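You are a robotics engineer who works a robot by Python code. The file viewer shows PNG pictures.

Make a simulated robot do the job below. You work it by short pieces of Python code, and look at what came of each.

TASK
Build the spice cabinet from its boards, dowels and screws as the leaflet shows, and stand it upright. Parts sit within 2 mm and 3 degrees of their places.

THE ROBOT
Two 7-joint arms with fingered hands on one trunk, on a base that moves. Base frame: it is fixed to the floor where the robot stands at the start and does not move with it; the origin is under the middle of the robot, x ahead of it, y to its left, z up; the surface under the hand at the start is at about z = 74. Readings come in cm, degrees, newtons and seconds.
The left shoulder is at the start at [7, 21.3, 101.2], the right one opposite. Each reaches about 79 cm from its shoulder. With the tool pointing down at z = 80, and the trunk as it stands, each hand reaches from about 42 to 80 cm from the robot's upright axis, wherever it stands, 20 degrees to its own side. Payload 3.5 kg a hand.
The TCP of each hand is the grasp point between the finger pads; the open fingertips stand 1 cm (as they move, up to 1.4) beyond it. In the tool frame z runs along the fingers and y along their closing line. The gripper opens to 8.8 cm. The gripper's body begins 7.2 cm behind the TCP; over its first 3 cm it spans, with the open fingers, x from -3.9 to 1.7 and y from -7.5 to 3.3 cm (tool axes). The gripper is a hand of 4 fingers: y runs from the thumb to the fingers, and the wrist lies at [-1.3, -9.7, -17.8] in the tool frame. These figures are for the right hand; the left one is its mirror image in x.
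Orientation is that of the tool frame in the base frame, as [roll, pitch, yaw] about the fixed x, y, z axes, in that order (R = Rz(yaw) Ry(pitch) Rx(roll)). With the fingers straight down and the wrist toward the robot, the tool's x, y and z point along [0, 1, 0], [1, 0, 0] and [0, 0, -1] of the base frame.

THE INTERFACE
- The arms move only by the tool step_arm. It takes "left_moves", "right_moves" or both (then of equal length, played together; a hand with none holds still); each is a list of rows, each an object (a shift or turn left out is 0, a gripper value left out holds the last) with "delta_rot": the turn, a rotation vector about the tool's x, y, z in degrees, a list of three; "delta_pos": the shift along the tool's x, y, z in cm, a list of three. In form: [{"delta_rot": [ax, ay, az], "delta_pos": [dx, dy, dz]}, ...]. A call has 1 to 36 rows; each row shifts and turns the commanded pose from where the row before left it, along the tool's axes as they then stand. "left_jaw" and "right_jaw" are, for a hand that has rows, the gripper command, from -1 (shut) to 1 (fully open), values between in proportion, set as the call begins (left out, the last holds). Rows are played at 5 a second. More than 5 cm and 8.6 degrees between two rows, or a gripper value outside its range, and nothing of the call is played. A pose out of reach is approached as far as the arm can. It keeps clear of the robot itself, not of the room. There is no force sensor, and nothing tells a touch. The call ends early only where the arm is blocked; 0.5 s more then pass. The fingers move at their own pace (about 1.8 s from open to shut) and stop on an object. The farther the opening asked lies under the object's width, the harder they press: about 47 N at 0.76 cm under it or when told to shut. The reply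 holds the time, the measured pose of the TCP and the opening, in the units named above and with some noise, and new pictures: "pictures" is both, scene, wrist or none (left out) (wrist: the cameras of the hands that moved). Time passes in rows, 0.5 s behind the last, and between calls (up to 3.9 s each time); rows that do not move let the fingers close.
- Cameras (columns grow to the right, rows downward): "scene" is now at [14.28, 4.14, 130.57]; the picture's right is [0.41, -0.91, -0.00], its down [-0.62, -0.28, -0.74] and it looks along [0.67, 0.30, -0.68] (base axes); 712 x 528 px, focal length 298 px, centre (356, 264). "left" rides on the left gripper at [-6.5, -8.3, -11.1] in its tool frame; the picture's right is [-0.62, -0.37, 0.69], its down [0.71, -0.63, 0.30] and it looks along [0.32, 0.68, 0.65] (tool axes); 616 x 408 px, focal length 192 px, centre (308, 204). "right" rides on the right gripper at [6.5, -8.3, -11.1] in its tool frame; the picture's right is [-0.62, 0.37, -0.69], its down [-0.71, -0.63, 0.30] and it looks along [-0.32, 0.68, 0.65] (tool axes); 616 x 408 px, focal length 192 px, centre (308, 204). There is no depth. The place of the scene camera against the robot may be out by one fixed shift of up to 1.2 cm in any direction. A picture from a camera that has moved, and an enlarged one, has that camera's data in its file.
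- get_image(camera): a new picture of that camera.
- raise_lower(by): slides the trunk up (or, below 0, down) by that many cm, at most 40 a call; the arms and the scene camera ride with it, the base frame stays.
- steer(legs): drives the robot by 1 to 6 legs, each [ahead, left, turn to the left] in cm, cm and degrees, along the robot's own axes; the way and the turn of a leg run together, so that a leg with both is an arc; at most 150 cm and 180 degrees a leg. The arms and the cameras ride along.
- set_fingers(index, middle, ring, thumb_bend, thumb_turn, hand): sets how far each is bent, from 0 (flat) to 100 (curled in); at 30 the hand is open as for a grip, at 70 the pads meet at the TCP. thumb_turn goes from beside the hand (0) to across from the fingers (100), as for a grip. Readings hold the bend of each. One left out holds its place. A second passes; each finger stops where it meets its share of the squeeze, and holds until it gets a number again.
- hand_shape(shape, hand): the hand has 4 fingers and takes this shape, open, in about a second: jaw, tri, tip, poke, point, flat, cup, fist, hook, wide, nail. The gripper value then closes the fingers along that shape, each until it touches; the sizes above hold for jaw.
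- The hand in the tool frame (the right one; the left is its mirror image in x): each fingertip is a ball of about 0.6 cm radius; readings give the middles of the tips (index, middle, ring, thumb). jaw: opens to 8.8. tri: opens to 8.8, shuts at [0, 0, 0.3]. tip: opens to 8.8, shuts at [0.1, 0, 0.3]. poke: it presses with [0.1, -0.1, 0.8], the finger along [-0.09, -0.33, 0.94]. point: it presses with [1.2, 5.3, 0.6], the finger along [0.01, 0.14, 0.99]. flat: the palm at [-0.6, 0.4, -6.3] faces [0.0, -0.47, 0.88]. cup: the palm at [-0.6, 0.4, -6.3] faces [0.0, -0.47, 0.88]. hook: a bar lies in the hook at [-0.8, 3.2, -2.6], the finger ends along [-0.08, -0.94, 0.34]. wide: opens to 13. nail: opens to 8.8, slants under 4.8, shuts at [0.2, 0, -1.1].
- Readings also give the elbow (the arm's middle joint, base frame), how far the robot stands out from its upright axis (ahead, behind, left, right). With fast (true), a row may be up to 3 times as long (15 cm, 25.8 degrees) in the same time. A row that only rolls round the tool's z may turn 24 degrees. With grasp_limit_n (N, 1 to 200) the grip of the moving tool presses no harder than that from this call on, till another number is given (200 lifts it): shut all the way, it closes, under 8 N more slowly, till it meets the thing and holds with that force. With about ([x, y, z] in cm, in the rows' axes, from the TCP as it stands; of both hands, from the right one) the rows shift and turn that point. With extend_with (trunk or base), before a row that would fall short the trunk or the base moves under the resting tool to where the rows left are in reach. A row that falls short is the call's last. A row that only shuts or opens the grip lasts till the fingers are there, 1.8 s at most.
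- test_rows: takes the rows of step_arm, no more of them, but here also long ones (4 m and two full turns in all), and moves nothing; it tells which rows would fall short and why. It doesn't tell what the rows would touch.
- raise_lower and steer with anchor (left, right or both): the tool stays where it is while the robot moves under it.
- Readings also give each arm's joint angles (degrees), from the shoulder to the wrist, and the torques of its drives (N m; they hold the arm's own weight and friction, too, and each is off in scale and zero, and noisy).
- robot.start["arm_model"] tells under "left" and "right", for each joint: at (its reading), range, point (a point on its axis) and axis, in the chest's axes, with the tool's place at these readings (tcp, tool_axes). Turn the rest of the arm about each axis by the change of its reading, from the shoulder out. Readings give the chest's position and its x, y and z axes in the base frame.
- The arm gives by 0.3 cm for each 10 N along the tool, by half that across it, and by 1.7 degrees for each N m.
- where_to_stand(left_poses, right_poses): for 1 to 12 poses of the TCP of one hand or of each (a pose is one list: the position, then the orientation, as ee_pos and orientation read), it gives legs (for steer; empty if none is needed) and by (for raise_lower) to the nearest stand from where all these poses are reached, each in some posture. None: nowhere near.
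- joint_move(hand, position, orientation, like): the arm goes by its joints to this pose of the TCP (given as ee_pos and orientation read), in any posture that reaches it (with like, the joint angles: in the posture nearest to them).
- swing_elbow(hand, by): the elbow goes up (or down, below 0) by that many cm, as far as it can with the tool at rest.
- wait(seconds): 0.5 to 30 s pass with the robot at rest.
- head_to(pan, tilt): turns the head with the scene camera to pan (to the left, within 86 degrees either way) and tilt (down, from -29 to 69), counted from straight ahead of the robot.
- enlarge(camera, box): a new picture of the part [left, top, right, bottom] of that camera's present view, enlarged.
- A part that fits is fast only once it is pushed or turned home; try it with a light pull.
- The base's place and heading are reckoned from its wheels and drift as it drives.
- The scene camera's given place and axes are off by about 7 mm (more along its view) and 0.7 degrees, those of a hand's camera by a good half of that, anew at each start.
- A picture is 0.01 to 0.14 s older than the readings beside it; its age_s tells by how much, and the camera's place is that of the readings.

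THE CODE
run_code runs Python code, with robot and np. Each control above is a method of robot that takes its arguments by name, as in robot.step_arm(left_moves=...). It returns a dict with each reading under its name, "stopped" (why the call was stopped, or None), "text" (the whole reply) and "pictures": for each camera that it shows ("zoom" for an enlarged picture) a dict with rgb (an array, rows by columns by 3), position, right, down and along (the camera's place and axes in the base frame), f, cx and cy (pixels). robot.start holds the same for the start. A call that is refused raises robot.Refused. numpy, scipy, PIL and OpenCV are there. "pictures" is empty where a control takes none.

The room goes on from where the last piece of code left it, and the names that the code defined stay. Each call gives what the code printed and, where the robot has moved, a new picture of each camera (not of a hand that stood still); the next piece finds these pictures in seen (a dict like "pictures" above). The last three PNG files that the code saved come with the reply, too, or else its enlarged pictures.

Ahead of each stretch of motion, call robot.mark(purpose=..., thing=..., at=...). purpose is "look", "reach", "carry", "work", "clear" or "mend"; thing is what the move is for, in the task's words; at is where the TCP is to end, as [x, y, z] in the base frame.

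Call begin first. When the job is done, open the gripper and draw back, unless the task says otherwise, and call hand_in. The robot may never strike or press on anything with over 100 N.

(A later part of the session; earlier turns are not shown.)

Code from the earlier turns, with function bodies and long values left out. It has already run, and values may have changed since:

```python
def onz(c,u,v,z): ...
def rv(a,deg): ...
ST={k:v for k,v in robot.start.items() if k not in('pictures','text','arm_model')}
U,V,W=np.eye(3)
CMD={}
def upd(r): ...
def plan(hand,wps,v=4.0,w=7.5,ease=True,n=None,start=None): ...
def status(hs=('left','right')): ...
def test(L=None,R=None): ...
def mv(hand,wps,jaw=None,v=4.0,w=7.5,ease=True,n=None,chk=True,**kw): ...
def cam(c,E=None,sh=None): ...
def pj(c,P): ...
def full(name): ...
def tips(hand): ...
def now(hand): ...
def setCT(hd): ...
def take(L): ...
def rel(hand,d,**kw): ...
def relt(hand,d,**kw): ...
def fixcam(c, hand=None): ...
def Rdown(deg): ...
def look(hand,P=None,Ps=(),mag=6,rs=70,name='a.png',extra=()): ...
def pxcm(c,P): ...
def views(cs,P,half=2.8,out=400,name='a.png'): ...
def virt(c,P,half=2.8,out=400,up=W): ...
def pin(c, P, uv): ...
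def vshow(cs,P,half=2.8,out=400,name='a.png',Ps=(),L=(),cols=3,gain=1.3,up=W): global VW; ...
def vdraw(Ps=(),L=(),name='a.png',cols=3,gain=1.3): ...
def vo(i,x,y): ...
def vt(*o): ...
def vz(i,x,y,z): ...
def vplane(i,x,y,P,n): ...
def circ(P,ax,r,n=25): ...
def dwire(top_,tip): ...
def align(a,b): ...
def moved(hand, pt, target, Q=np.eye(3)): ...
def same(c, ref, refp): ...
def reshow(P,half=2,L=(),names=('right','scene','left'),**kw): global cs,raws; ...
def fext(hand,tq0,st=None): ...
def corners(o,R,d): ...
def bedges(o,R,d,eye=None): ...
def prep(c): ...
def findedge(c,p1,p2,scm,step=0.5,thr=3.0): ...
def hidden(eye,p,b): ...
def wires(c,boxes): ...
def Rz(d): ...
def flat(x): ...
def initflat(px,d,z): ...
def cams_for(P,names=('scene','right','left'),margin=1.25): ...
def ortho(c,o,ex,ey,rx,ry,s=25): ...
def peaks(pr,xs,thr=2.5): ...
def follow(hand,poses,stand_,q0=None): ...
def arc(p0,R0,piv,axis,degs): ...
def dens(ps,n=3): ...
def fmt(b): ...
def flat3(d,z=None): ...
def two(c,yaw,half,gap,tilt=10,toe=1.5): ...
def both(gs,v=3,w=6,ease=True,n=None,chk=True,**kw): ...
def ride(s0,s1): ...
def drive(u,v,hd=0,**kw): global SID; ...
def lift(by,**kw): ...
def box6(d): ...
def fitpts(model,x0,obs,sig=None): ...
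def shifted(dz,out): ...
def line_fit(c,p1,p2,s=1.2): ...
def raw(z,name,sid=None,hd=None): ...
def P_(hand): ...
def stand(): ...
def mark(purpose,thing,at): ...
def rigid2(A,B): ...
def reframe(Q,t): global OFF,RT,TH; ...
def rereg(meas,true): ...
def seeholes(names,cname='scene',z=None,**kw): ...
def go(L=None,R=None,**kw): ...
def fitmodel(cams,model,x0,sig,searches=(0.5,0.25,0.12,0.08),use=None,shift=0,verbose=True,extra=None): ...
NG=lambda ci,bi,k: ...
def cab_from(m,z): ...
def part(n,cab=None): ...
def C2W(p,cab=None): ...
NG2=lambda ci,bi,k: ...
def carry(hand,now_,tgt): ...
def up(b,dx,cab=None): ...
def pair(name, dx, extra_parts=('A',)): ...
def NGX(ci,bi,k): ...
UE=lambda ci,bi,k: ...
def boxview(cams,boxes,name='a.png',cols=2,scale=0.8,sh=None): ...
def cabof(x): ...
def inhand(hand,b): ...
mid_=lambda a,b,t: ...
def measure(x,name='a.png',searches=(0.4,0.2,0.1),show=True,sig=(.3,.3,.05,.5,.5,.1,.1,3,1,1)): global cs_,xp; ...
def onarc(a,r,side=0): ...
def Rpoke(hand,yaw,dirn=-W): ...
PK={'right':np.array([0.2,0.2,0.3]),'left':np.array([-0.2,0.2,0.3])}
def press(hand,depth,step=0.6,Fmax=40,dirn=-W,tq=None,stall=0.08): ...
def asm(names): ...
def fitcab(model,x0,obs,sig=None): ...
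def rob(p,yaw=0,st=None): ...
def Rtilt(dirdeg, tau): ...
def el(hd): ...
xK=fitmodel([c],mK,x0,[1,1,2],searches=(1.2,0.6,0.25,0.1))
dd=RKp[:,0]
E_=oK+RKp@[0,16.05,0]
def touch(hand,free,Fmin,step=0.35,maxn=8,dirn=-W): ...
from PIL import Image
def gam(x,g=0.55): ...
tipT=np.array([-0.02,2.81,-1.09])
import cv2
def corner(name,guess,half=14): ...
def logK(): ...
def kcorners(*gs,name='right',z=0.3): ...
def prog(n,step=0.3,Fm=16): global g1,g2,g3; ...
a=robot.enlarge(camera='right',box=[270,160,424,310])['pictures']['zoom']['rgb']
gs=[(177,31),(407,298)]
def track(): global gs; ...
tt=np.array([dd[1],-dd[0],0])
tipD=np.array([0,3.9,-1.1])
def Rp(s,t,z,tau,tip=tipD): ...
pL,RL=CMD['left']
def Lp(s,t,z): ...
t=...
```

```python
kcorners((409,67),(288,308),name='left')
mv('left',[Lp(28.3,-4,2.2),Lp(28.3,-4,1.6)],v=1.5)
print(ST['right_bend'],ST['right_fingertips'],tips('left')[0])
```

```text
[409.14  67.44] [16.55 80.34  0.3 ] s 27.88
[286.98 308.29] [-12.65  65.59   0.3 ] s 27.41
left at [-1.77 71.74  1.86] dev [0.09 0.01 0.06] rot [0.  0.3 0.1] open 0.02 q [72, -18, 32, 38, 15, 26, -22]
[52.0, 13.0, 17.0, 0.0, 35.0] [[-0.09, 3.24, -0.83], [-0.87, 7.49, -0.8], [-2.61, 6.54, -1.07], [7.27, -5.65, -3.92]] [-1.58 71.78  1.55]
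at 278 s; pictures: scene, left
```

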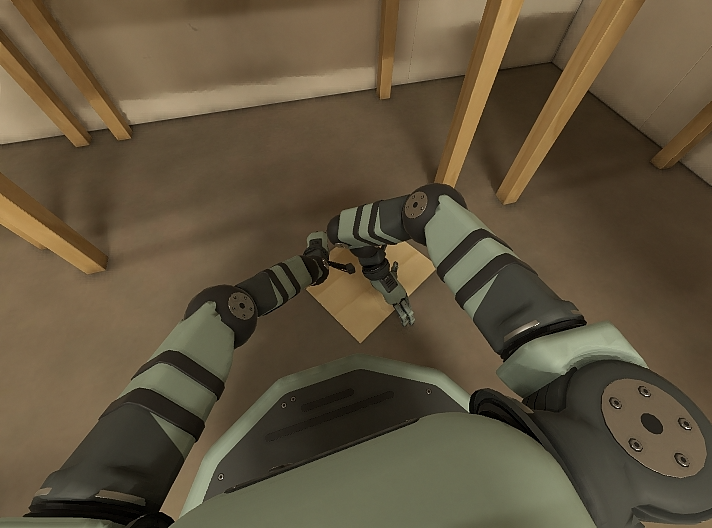

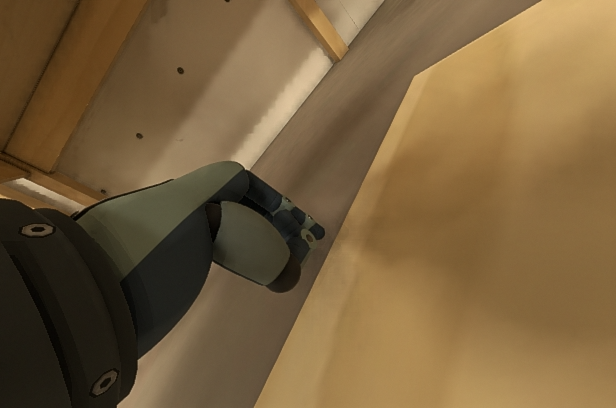

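```python
c=cam(full('left'))
for q in [(414,76),(254,407),(330,250)]:
    P=onz(c,q[0],q[1],0.3);print(P,(P-E_)@dd)
t=tips('left')[0];print((t-E_)@dd,pj(c,np.array([t,t*[1,1,0]+W*0.6,t*[1,1,0]])))
a=robot.enlarge(camera='left',box=[270,195,373,263])['pictures']['zoom']['rgb']
Image.fromarray(gam(a)).save('a.png')
```

```text
[16.57 80.19  0.3 ] 27.739340660529283
[-11.55  65.97   0.3 ] 27.266520189065897
[-2.04 70.77  0.3 ] 27.414419972249966
Traceback (most recent call last):
  File "code117", line 4, in <module>
    t=tips('left')[0];print((t-E_)@dd,pj(c,np.array([t,t*[1,1,0]+W*0.6,t*[1,1,0]])))
                                      ~~^^^^^^^^^^^^^^^^^^^^^^^^^^^^^^^^^^^^^^^^^^^
  File "code14", line 13, in pj
    def pj(c,P): return proj(cam(c),P)
                             ~~~^^^
  File "code14", line 9, in cam
    e=(E or EC)[c['name']];sh=SH if sh is None else sh
                ~^^^^^^^^
KeyError: 'name'
at 278 s; pictures: none, as the robot has not moved
```

```python
tqL=np.array(ST['left_joint torques']);tqR=np.array(ST['right_joint torques'])
tipN=np.array([-0.05,3.25,-0.83])
go(L=plan('left',[Lp(28.45,-4,0.9),Lp(28.45,-4,0.0)],v=0.6),R=plan('right',[Rp(0.2,-3,1.0,0,tipN)],v=0.8))
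print(fext('left',tqL),tips('left')[0],ST['left_fingertips'][0],(tips('left')[0]-E_)@dd)
print(ST['right_bend'],tips('right'));logK()
```

```text
left at [-1.88 72.12  0.69] dev [0.04 0.25 0.49] rot [ 0.4 -0.  -0.1] open 0.02 q [67, -19, 32, 29, 12, 23, -26]
right at [10.16 50.05  0.25] dev [-0.08 -0.04  0.08] rot [ 0.   0.2 -0.1] open 10.41 q [82, 0, 33, 55, 71, -43, 115]
[1.24 4.37 3.79] [-1.67 72.01  0.46] [-0.21, -0.15, 0.21] 28.367268088515562
[52.0, 1.0, 1.0, 2.0, 35.0] [[11.5  47.09  1.07]
 [13.21 41.62  1.87]
 [11.39 41.64  2.25]
 [14.25 58.31  4.15]]
tip s 0.21 z 1.07 Fd -0.3 Fz 0.3 [-0.09, 3.24, -0.83]
at 280 s; pictures: scene, right, left
```

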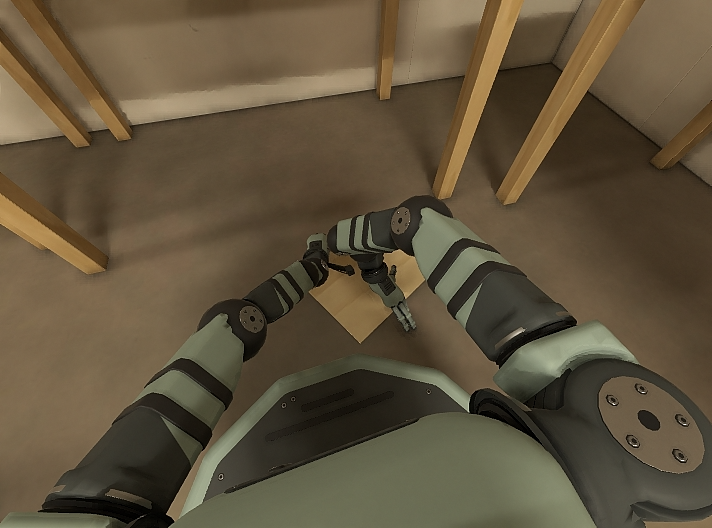

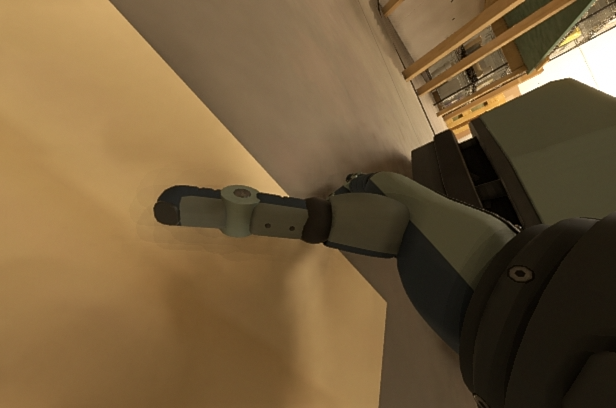

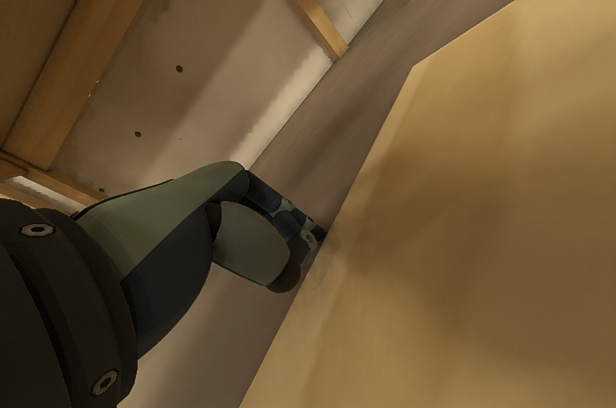

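```python
go(L=plan('left',[CMD['left'][0]-W*0.4],n=2),R=plan('right',[Rp(0.5,-3,0.42,0,tipN),Rp(2.4,-3,0.42,0,tipN)],v=0.5))
logK();print('L',fext('left',tqL),(tips('left')[0]-E_)@dd,tips('left')[0][2],ST['left_fingertips'][0])
for i in range(4):
    if fext('right',tqR)@dd<-9: break
    rel('right',dd*0.3,n=1,quiet=True);logK()
print('L',fext('left',tqL),(tips('left')[0]-E_)@dd,tips('left')[0][2],ST['left_fingertips'][0])
```

```text
left at [-1.92 72.26  0.68] dev [0.   0.39 0.88] rot [ 0.7 -0.2  0. ] open 0.02 q [66, -20, 32, 26, 12, 22, -26]
right at [ 9.38 51.8  -0.13] dev [ 0.11 -0.27  0.28] rot [-0.4 -0.2 -0.2] open 10.46 q [78, -7, 22, 42, 69, -55, 111]
tip s 2.07 z 0.69 Fd -10.2 Fz 6.2 [-0.04, 3.3, -0.79]
L [-2.05 -0.12 13.94] 28.33962160112864 0.5073679409210341 [-0.26, -0.3, 0.1]
L [-2.05 -0.12 13.94] 28.33962160112864 0.5073679409210341 [-0.26, -0.3, 0.1]
at 282 s; pictures: scene, right
```

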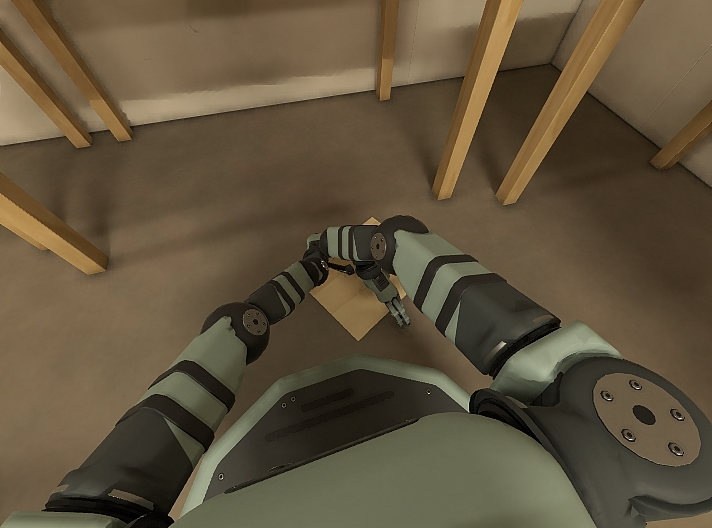

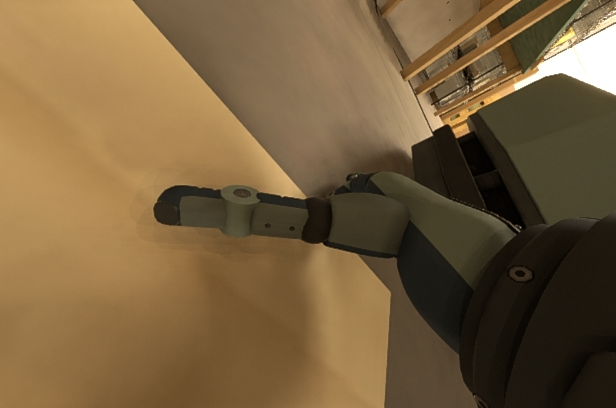

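```python
im=robot.get_image(camera='left')['pictures']['left']['rgb']
a=robot.enlarge(camera='left',box=[270,195,373,263])['pictures']['zoom']['rgb']
Image.fromarray(np.vstack([im,gam(a)])).save('a.png')
kcorners((391,292));c=cam(full('right'));P=onz(c,133,0,0.3);print(P,(P-E_)@dd)
```

```text
[391.11 292.7 ] [-0.95 43.37  0.3 ] s 2.30
[26.88 57.21  0.3 ] 2.56611099521913
at 282 s; pictures: a.png
```

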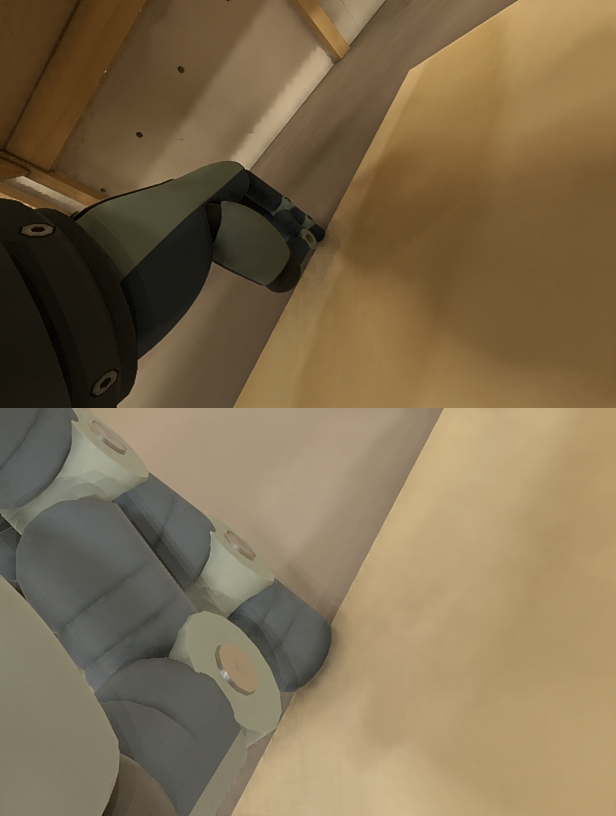

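```python
rr=25.7
def Ra(phi,tau,r=None,tip=tipN):
    r=r or rr;a=np.radians(phi);return Rp(28.2-r*np.cos(a),-3,0.42+r*np.sin(a),tau,tip)
def Frad(phi):
    a=np.radians(phi);return -fext('right',tqR)@(dd*np.cos(a)-W*np.sin(a))
for phi,tau in [(1.2,1),(3,4)]:
    mv('right',[Ra(phi,tau)],n=3,quiet=True);logK();print(Frad(phi));kcorners((391,292))
```

```text
tip s 2.23 z 0.89 Fd -7.2 Fz -1.3 [0.02, 3.23, -0.69]
7.13371149501722
[389.32 292.36] [-1.59 42.74  0.3 ] s 2.02
tip s 2.29 z 1.80 Fd -7.2 Fz -1.1 [0.02, 3.23, -0.69]
7.149167810252376
[389.49 293.59] [-2.53 41.68  0.3 ] s 1.48
at 284 s; pictures: scene, right
```

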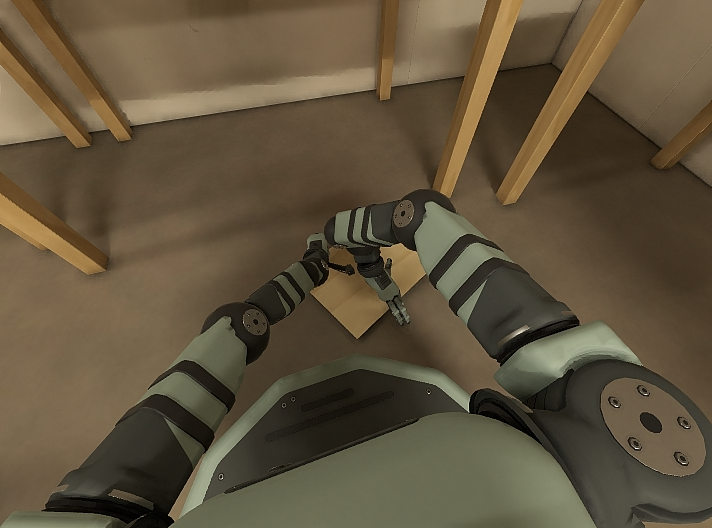

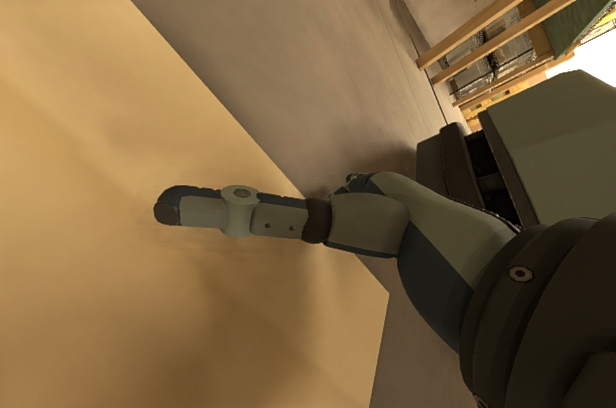

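```python
for phi,tau in [(6,11),(9,19),(12,27),(15,35)]:
    mv('right',[Ra(phi,tau)],n=2,quiet=True);logK();F=Frad(phi);print('  Frad %.1f rr %.2f'%(F,rr))
    if F<2: break
    rr+=np.clip((F-7.5)/22,-0.2,0.2)
status(['right'])
```

```text
tip s 2.50 z 3.20 Fd -7.3 Fz -0.8 [0.05, 3.13, -0.7]
  Frad 7.1 rr 25.70
tip s 2.79 z 4.46 Fd -7.9 Fz -0.5 [-0.03, 2.89, -0.57]
  Frad 7.7 rr 25.68
tip s 3.00 z 5.78 Fd -10.2 Fz 0.9 [-0.03, 2.89, -0.57]
  Frad 10.1 rr 25.69
tip s 3.40 z 7.19 Fd -10.5 Fz 3.8 [0.0, 2.72, -0.53]
  Frad 11.1 rr 25.81
right at [ 9.21 52.37  8.27] dev [ 0.26 -0.37 -0.02] rot [-1.  -0.4 -0.1] open 10.17 q [99, 33, 51, 106, 57, -1, 134]
at 288 s; pictures: scene, right
```

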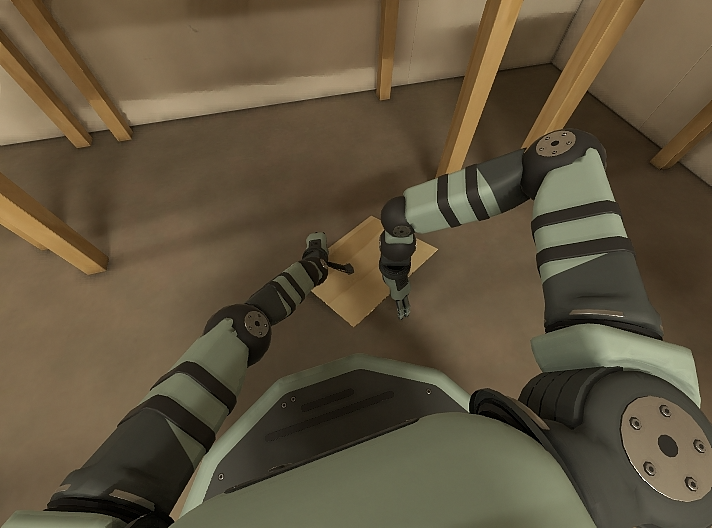

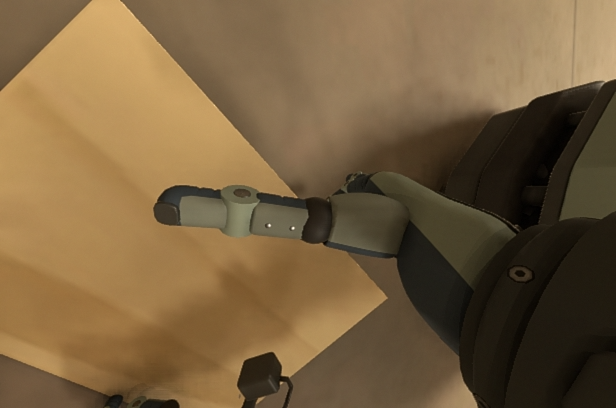

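```python
print('elbow',el('right'),el('left'))
r=upd(robot.set_fingers(middle=38,ring=38,thumb_turn=100,thumb_bend=30,hand='right'))
print(ST['right_bend'],ST['right_fingertips']);logK();print(Frad(15))
test(R=plan('right',[Ra(18,43),Ra(21,51),Ra(23,58)]))
```

```text
elbow [24.83 41.5  48.44] [-20.42  39.15  32.53]
[57.0, 32.0, 38.0, 33.0, 90.0] [[0.06, 2.57, -0.61], [-0.96, 4.73, 0.46], [-2.26, 4.17, -0.01], [1.01, -5.11, 0.07]]
tip s 3.40 z 7.35 Fd -12.3 Fz 3.9 [0.06, 2.57, -0.61]
12.902173412343721
test: every row is in reach
at 289 s; pictures: scene, right
```

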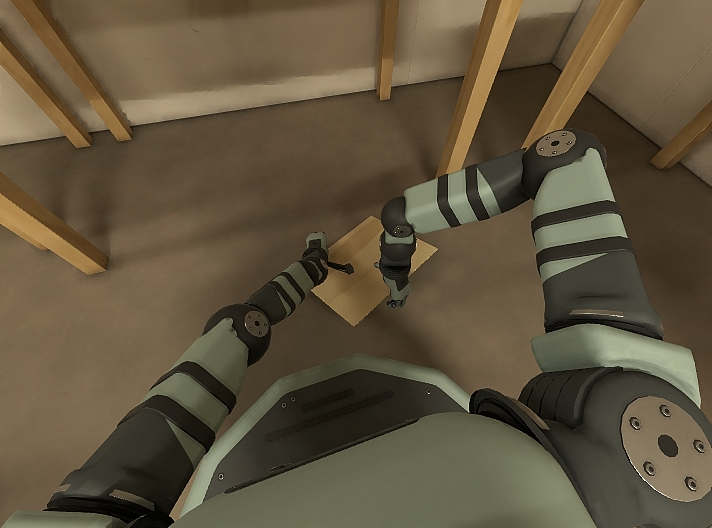

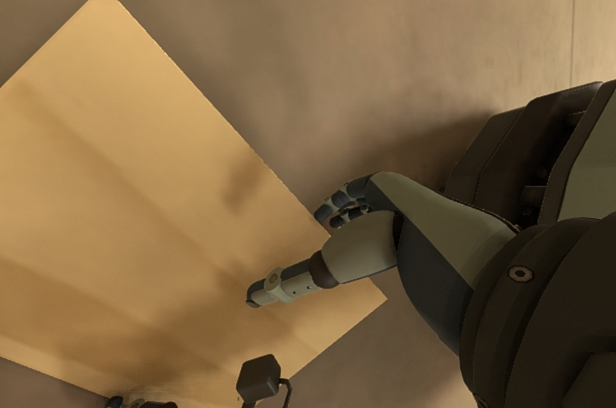

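```python
rr=25.9
for phi,tau in [(18,43),(21,51),(23,58)]:
    mv('right',[Ra(phi,tau)],n=2,quiet=True);logK();F=Frad(phi);print('  Frad %.1f rr %.2f'%(F,rr))
    if F<2: break
    rr+=np.clip((F-9)/22,-0.15,0.15)
status(['right']);print(ST['right_bend'],ST['right_fingertips'],el('right'))
a=robot.enlarge(camera='right',box=[270,180,373,248])['pictures']['zoom']['rgb']
Image.fromarray(gam(a)).resize((1232,816),Image.LANCZOS).save('a.png')
```

```text
tip s 3.77 z 9.20 Fd -11.3 Fz 4.9 [0.14, 2.24, -0.73]
  Frad 12.3 rr 25.90
tip s 4.48 z 10.83 Fd -10.2 Fz 8.2 [0.07, 1.91, -0.7]
  Frad 12.5 rr 26.05
tip s 5.04 z 12.04 Fd -4.0 Fz 3.7 [0.14, 1.78, -0.75]
  Frad 5.1 rr 26.20
right at [ 8.9  52.96 13.15] dev [0.   0.12 0.18] rot [-0.2  0.  -0.1] open 5.38 q [103, 51, 50, 126, 44, 24, 128]
[68.0, 38.0, 38.0, 34.0, 97.0] [[0.14, 1.78, -0.75], [-0.91, 4.16, 0.27], [-2.26, 4.17, -0.01], [0.04, -4.95, 0.09]] [32.26 36.09 48.8 ]
at 292 s; pictures: scene, right, a.png
```

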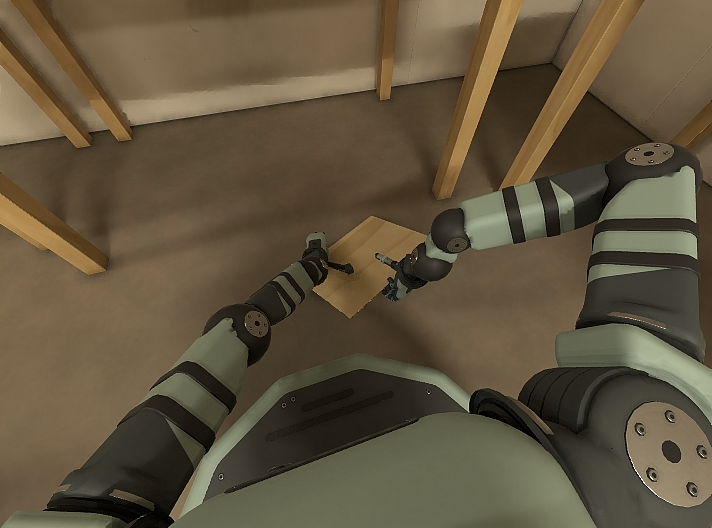

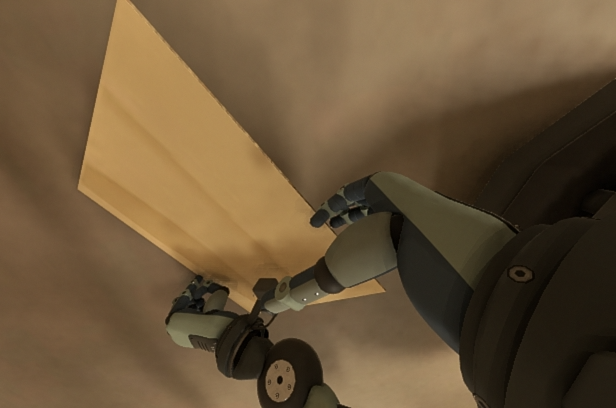

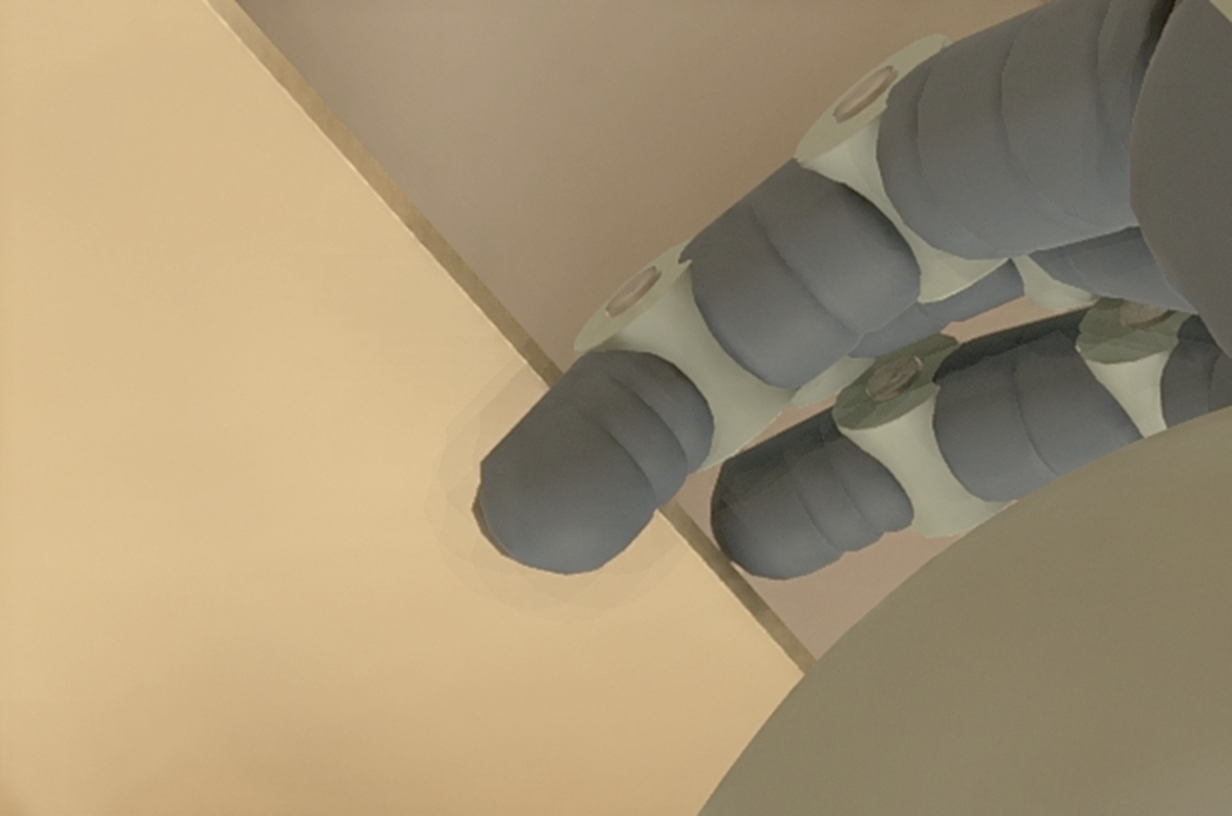

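```python
from scipy.optimize import least_squares
fl=full('right');fs=full('scene')
pR,RR=P_('right')
def Kc(x,hh=0.3):
    s0,t0,yaw,phi=x;d=rv(W,yaw+1e-9)@dd;t=rv(W,yaw+1e-9)@tt;a=np.radians(phi)
    o=E_+dd*s0+tt*t0;e=-d*np.cos(a)+W*np.sin(a);n=d*np.sin(a)+W*np.cos(a)
    return np.array([o+t*16.05,o-t*16.05,o+t*16.05+e*26.1,o-t*16.05+e*26.1])+n*hh
def res(x):
    C=Kc(x);u=pj(fl,C);us=pj(fs,C)
    A,B=u[2],u[3];nn=np.array([-(B-A)[1],(B-A)[0]]);nn/=np.linalg.norm(nn)
    pts=np.array([[270+205/12,180],[270+805/12,180+677/12]])
    return np.r_[u[0]-[79,188],u[3]-[385,292],3*((pts-A)@nn),0.7*(us[0]-[372,216]),0.7*(us[3]-[350,318])]
s=least_squares(res,[28,0,0,22]);print(s.x,s.fun.round(1))
C=Kc(s.x);Ct=(C-pR)@RR;print(Ct)
for xx in (0.1,-0.9,-2.3):
    f=(xx-Ct[2,0])/(Ct[3,0]-Ct[2,0]);print(xx,Ct[2]+f*(Ct[3]-Ct[2]))
print('panel dir',(Ct[0]-Ct[2])/26.1)
```

```text
[28.72 -0.17  0.43 22.89] [-1.6  0.   1.3 -0.   0.1  0.  -1.6 -0.5 -2.   0.1]
[[ 18.77  -1.05  25.76]
 [-13.33  -0.85  25.55]
 [ 18.96   3.17   0.01]
 [-13.14   3.37  -0.2 ]]
0.1 [ 0.1   3.29 -0.12]
-0.9 [-0.9   3.3  -0.12]
-2.3 [-2.3   3.3  -0.13]
panel dir [-0.01 -0.16  0.99]
at 292 s; pictures: none, as the robot has not moved
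```

```python
r=upd(robot.set_fingers(index=92,middle=45,ring=45,hand='right'))
print(ST['right_bend'],ST['right_fingertips']);logK()
a=robot.enlarge(camera='right',box=[270,180,373,248])['pictures']['zoom']['rgb']
Image.fromarray(gam(a)).resize((1232,816),Image.LANCZOS).save('a.png')
```

```text
[91.0, 49.0, 45.0, 34.0, 97.0] [[0.41, -1.3, -3.43], [-0.94, 2.92, 0.33], [-2.31, 3.34, -0.04], [0.04, -4.95, 0.09]]
tip s 4.38 z 16.13 Fd -6.6 Fz 7.1 [0.41, -1.3, -3.43]
at 293 s; pictures: scene, right, a.png
```

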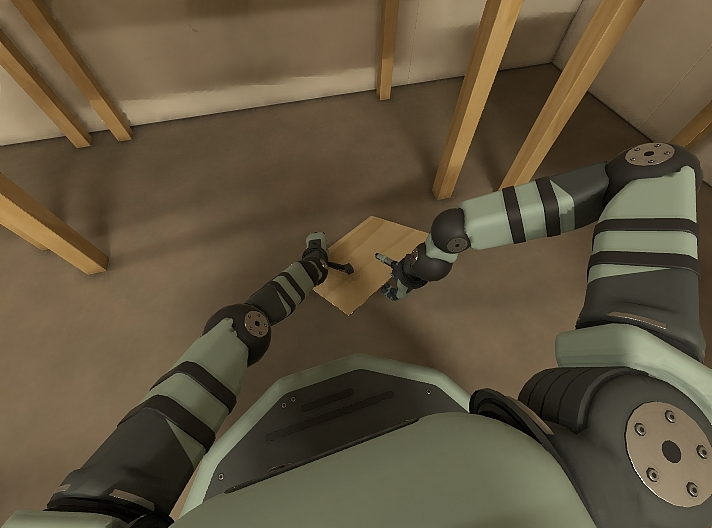

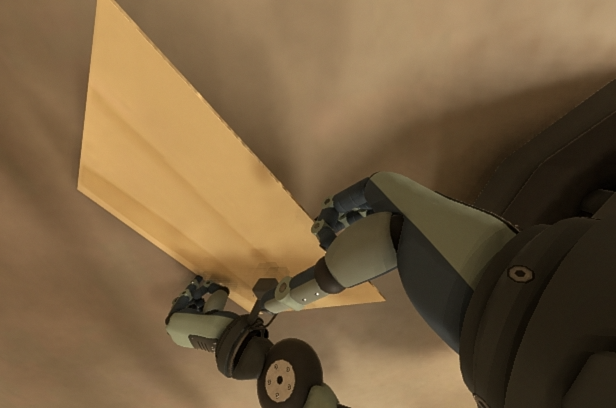

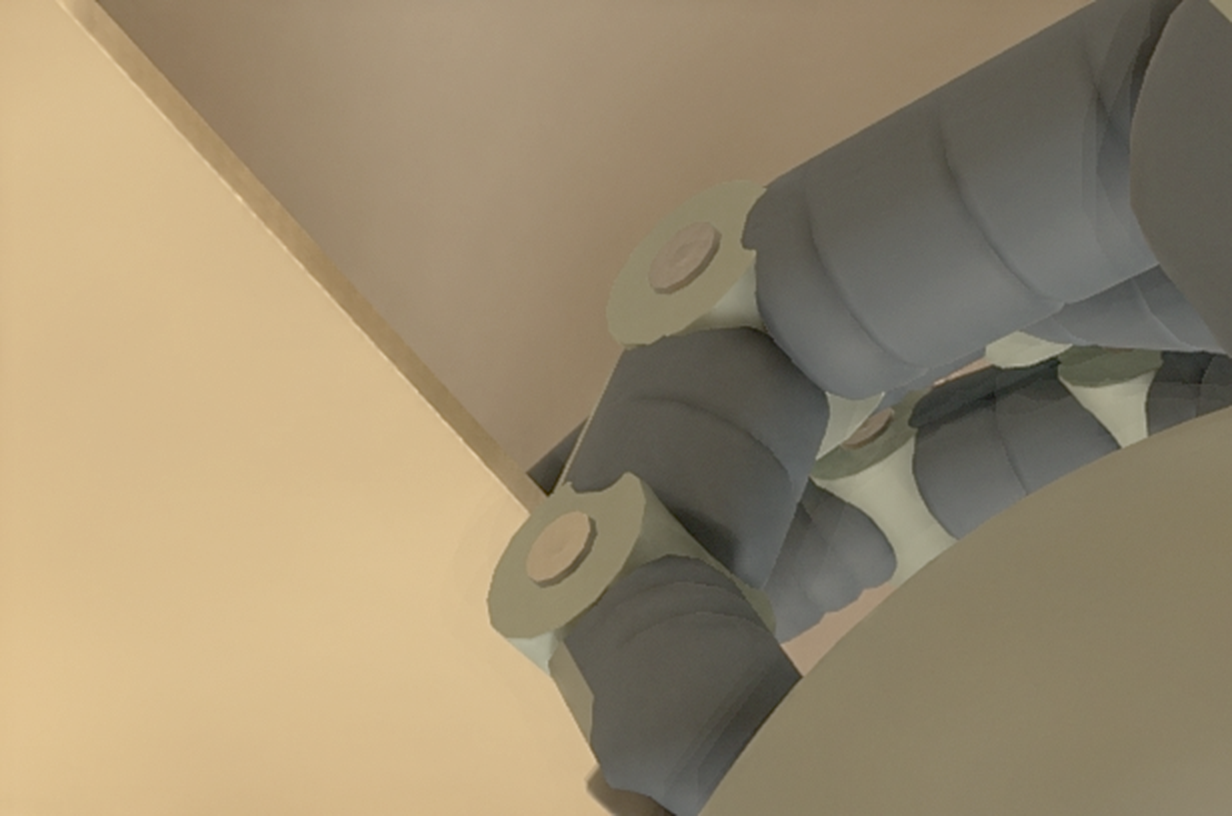

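```python
def fitK(x0=None):
    global xKK
    fl=full('right');fs=full('scene');pR,RR=P_('right')
    rgb=robot.get_image(camera='right')['pictures']['right']['rgb'].astype(np.float32)
    return fl,fs,pR,RR
def fitK2(c0,c3,pts,s3=None,c2=None,x0=(28.7,0,0,25)):
    fl,fs,pR,RR=fitK()
    def res(x):
        C=Kc(x);u=pj(fl,C);us=pj(fs,C)
        A,B=u[2],u[3];nn=np.array([-(B-A)[1],(B-A)[0]]);nn/=np.linalg.norm(nn)
        r=[u[0]-c0,3*((np.array(pts)-A)@nn)]
        if c3 is not None:r.append(u[3]-c3)
        if c2 is not None:r.append(u[2]-c2)
        if s3 is not None:r.append(0.7*(us[3]-s3))
        return np.concatenate(r)
    s=least_squares(res,x0);print(s.x,s.fun.round(1))
    C=Kc(s.x);Ct=(C-pR)@RR
    for xx in (0.5,-0.9,-2.3):
        f=(xx-Ct[2,0])/(Ct[3,0]-Ct[2,0]);print(xx,Ct[2]+f*(Ct[3]-Ct[2]))
    print('panel dir',(Ct[0]-Ct[2])/26.1);return s.x
xKK=fitK2((79,188),(384,301),[[270+55/12,180],[270+530/12,180+513/12]],s3=(349,316))
status()
```

```text
[28.81 -0.19  0.57 25.16] [-2.2  0.9  0.4 -0.3  1.8 -0.1 -2.3 -0.7]
0.5 [ 0.5   2.24 -0.12]
-0.9 [-0.9   2.25 -0.13]
-2.3 [-2.3   2.26 -0.14]
panel dir [-0.01 -0.12  0.99]
left at [-2.03 72.68  0.87] dev [-0.11  0.82  1.07] rot [ 1.  -0.1  0.4] open 0.02 q [65, -20, 32, 25, 12, 22, -26]
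right at [ 8.94 52.95 13.2 ] dev [0.04 0.11 0.23] rot [-0.3  0.1  0. ] open 3.68 q [103, 51, 50, 126, 44, 24, 128]
at 293 s; pictures: none, as the robot has not moved
```

```python
pl,Rl=P_('left')
for nm,q in [('cam',[-6.5,-8.3,-11.1]),('wrist',[1.3,-9.7,-17.8]),('thumb',[-2,-4.6,-5])]:
    P=pl+Rl@np.array(q);s=(P-E_)@dd;print(nm,'s %.1f t %.1f z %.1f'%(s,(P-E_)@tt,P[2]),'angle',np.degrees(np.arctan2(P[2],28.8-s)))
relt('right',[0,0,0.3],n=1)
r=upd(robot.set_fingers(middle=67,ring=67,hand='right'))
print(ST['right_bend'],ST['right_fingertips'])
a=robot.enlarge(camera='right',box=[270,180,373,248])['pictures']['zoom']['rgb']
Image.fromarray(gam(a)).resize((1232,816),Image.LANCZOS).save('a.png')
```

```text
cam s 16.3 t -6.4 z 8.9 angle 35.57924400202155
wrist s 18.3 t -15.2 z 14.0 angle 53.20533442353544
thumb s 23.2 t -6.3 z 4.1 angle 36.56751597595082
right at [ 8.94 52.95 12.98] dev [ 0.15 -0.12  0.17] rot [-0.3  0.1  0. ] open 3.84 q [103, 51, 50, 125, 44, 24, 128]
[92.0, 60.0, 71.0, 34.0, 97.0] [[0.42, -1.19, -3.65], [-0.97, 1.72, 0.43], [-2.32, 0.29, -0.14], [0.04, -4.95, 0.09]]
at 295 s; pictures: scene, a.png
```

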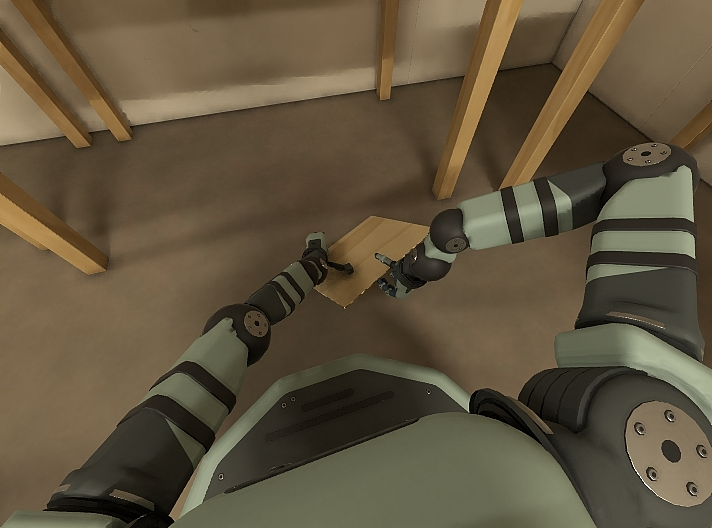

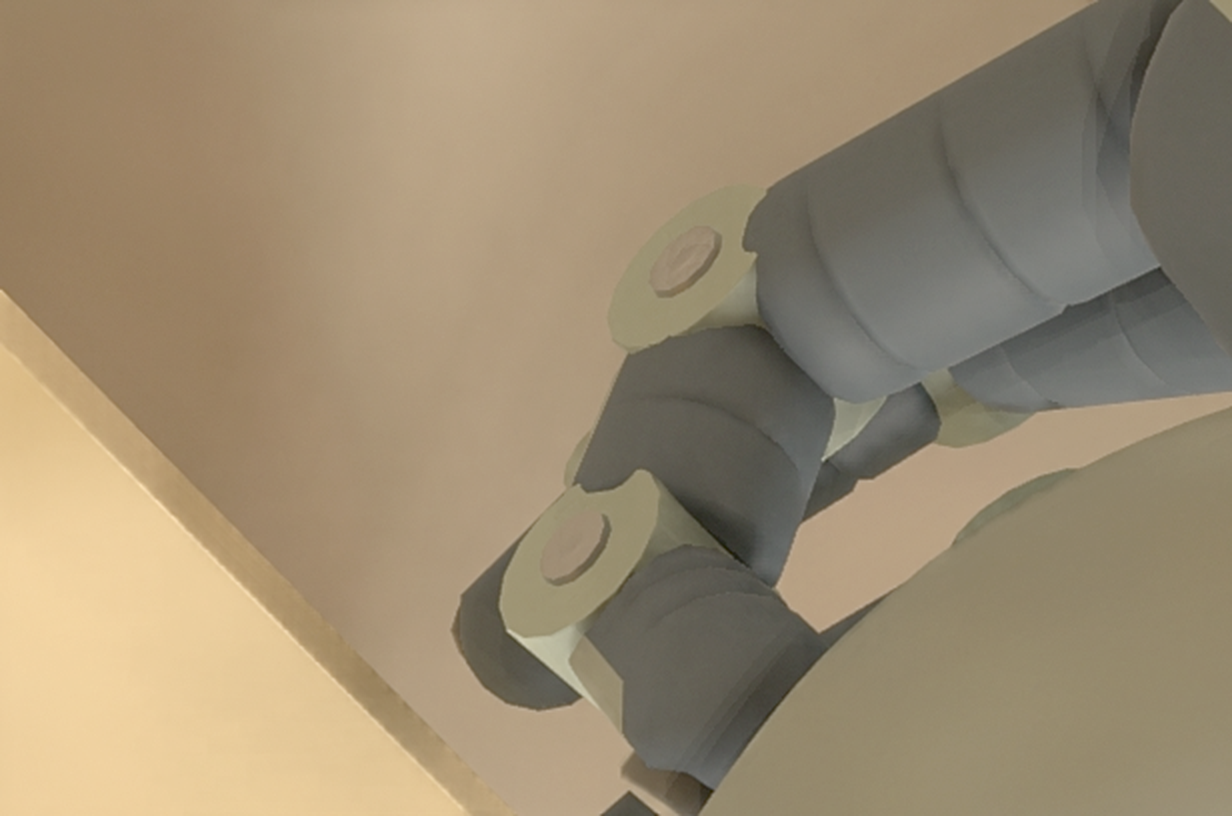

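```python
r=upd(robot.set_fingers(index=52,hand='right'))
print(ST['right_bend'],ST['right_fingertips'])
a=robot.enlarge(camera='right',box=[260,190,363,258])['pictures']['zoom']['rgb']
Image.fromarray(gam(a)).resize((1232,816),Image.LANCZOS).save('a.png')
im=robot.get_image(camera='right')['pictures']['right']['rgb'];Image.fromarray(im).resize((1232,816),Image.LANCZOS).save('b.png')
```

```text
[74.0, 65.0, 63.0, 34.0, 98.0] [[0.5, 0.91, -0.97], [-0.96, 1.22, 0.31], [-2.69, 1.25, 0.17], [0.04, -4.95, 0.09]]
at 296 s; pictures: scene, right, a.png, b.png
```

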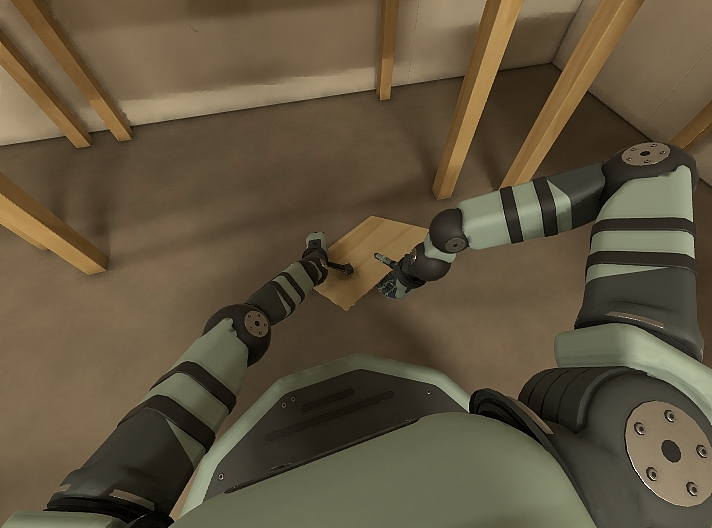

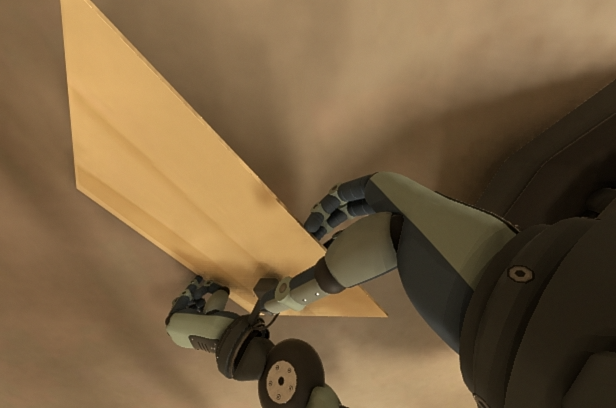

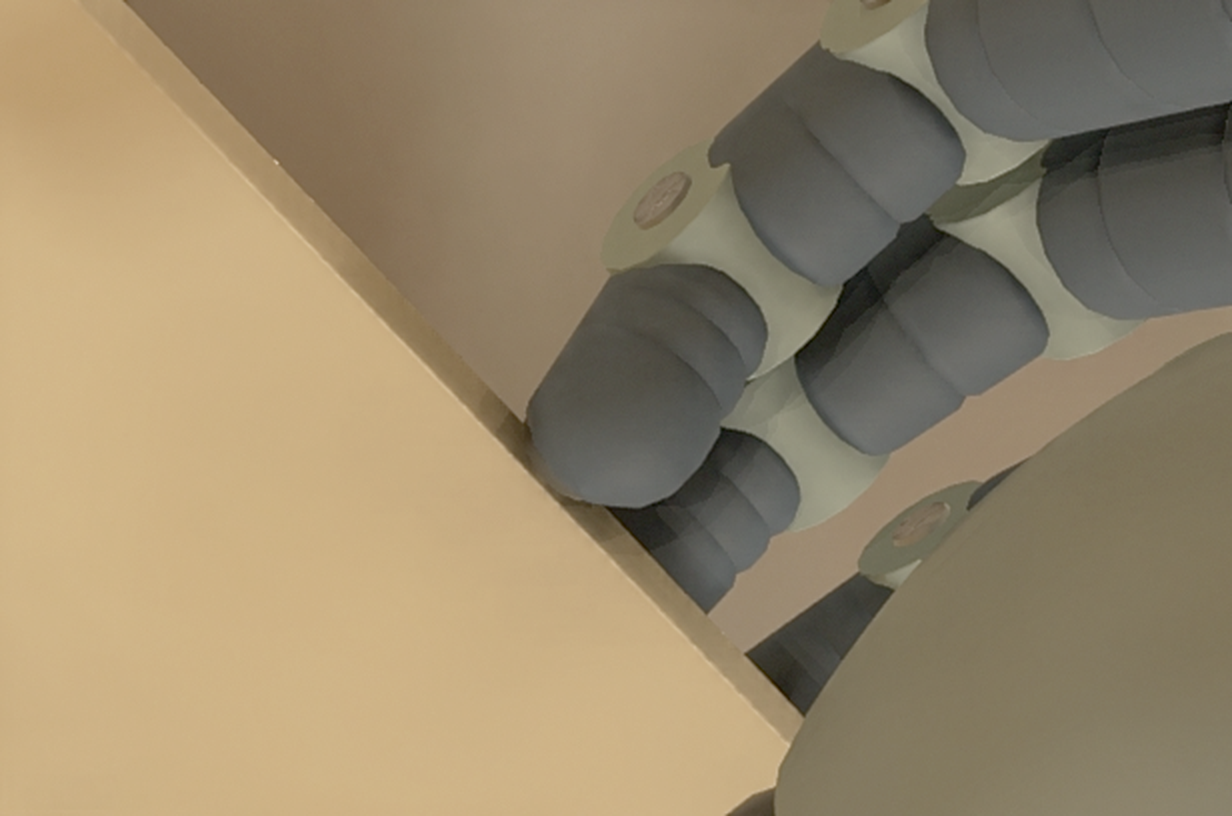

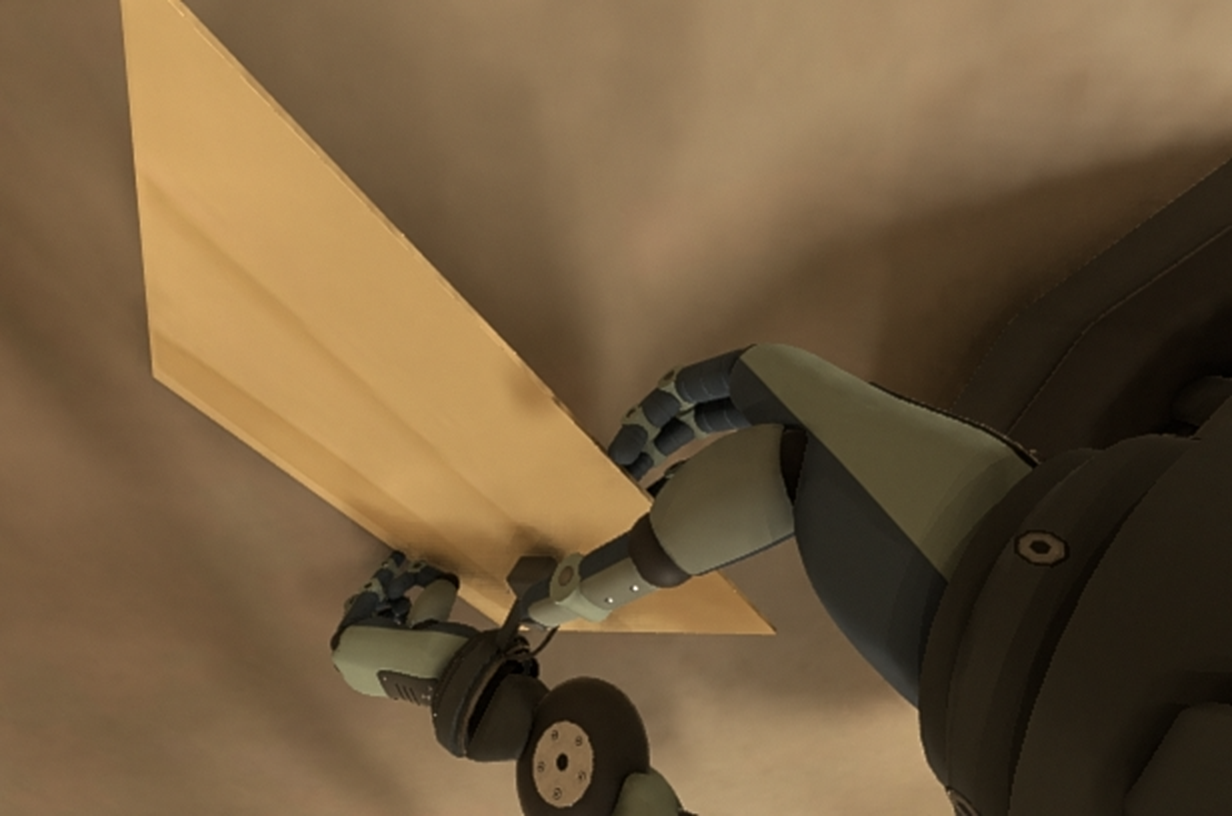

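```python
r=upd(robot.wait(seconds=0.6))
print(ST['right_bend'],ST['right_fingertips'])
a=robot.enlarge(camera='right',box=[260,190,363,258])['pictures']['zoom']['rgb']
Image.fromarray(gam(a)).resize((1232,816),Image.LANCZOS).save('a.png')
```

```text
[66.0, 70.0, 64.0, 34.0, 98.0] [[0.45, 1.69, -0.31], [-0.86, 0.67, 0.16], [-2.68, 1.23, 0.1], [0.04, -4.95, 0.09]]
at 297 s; pictures: scene, right, a.png
```

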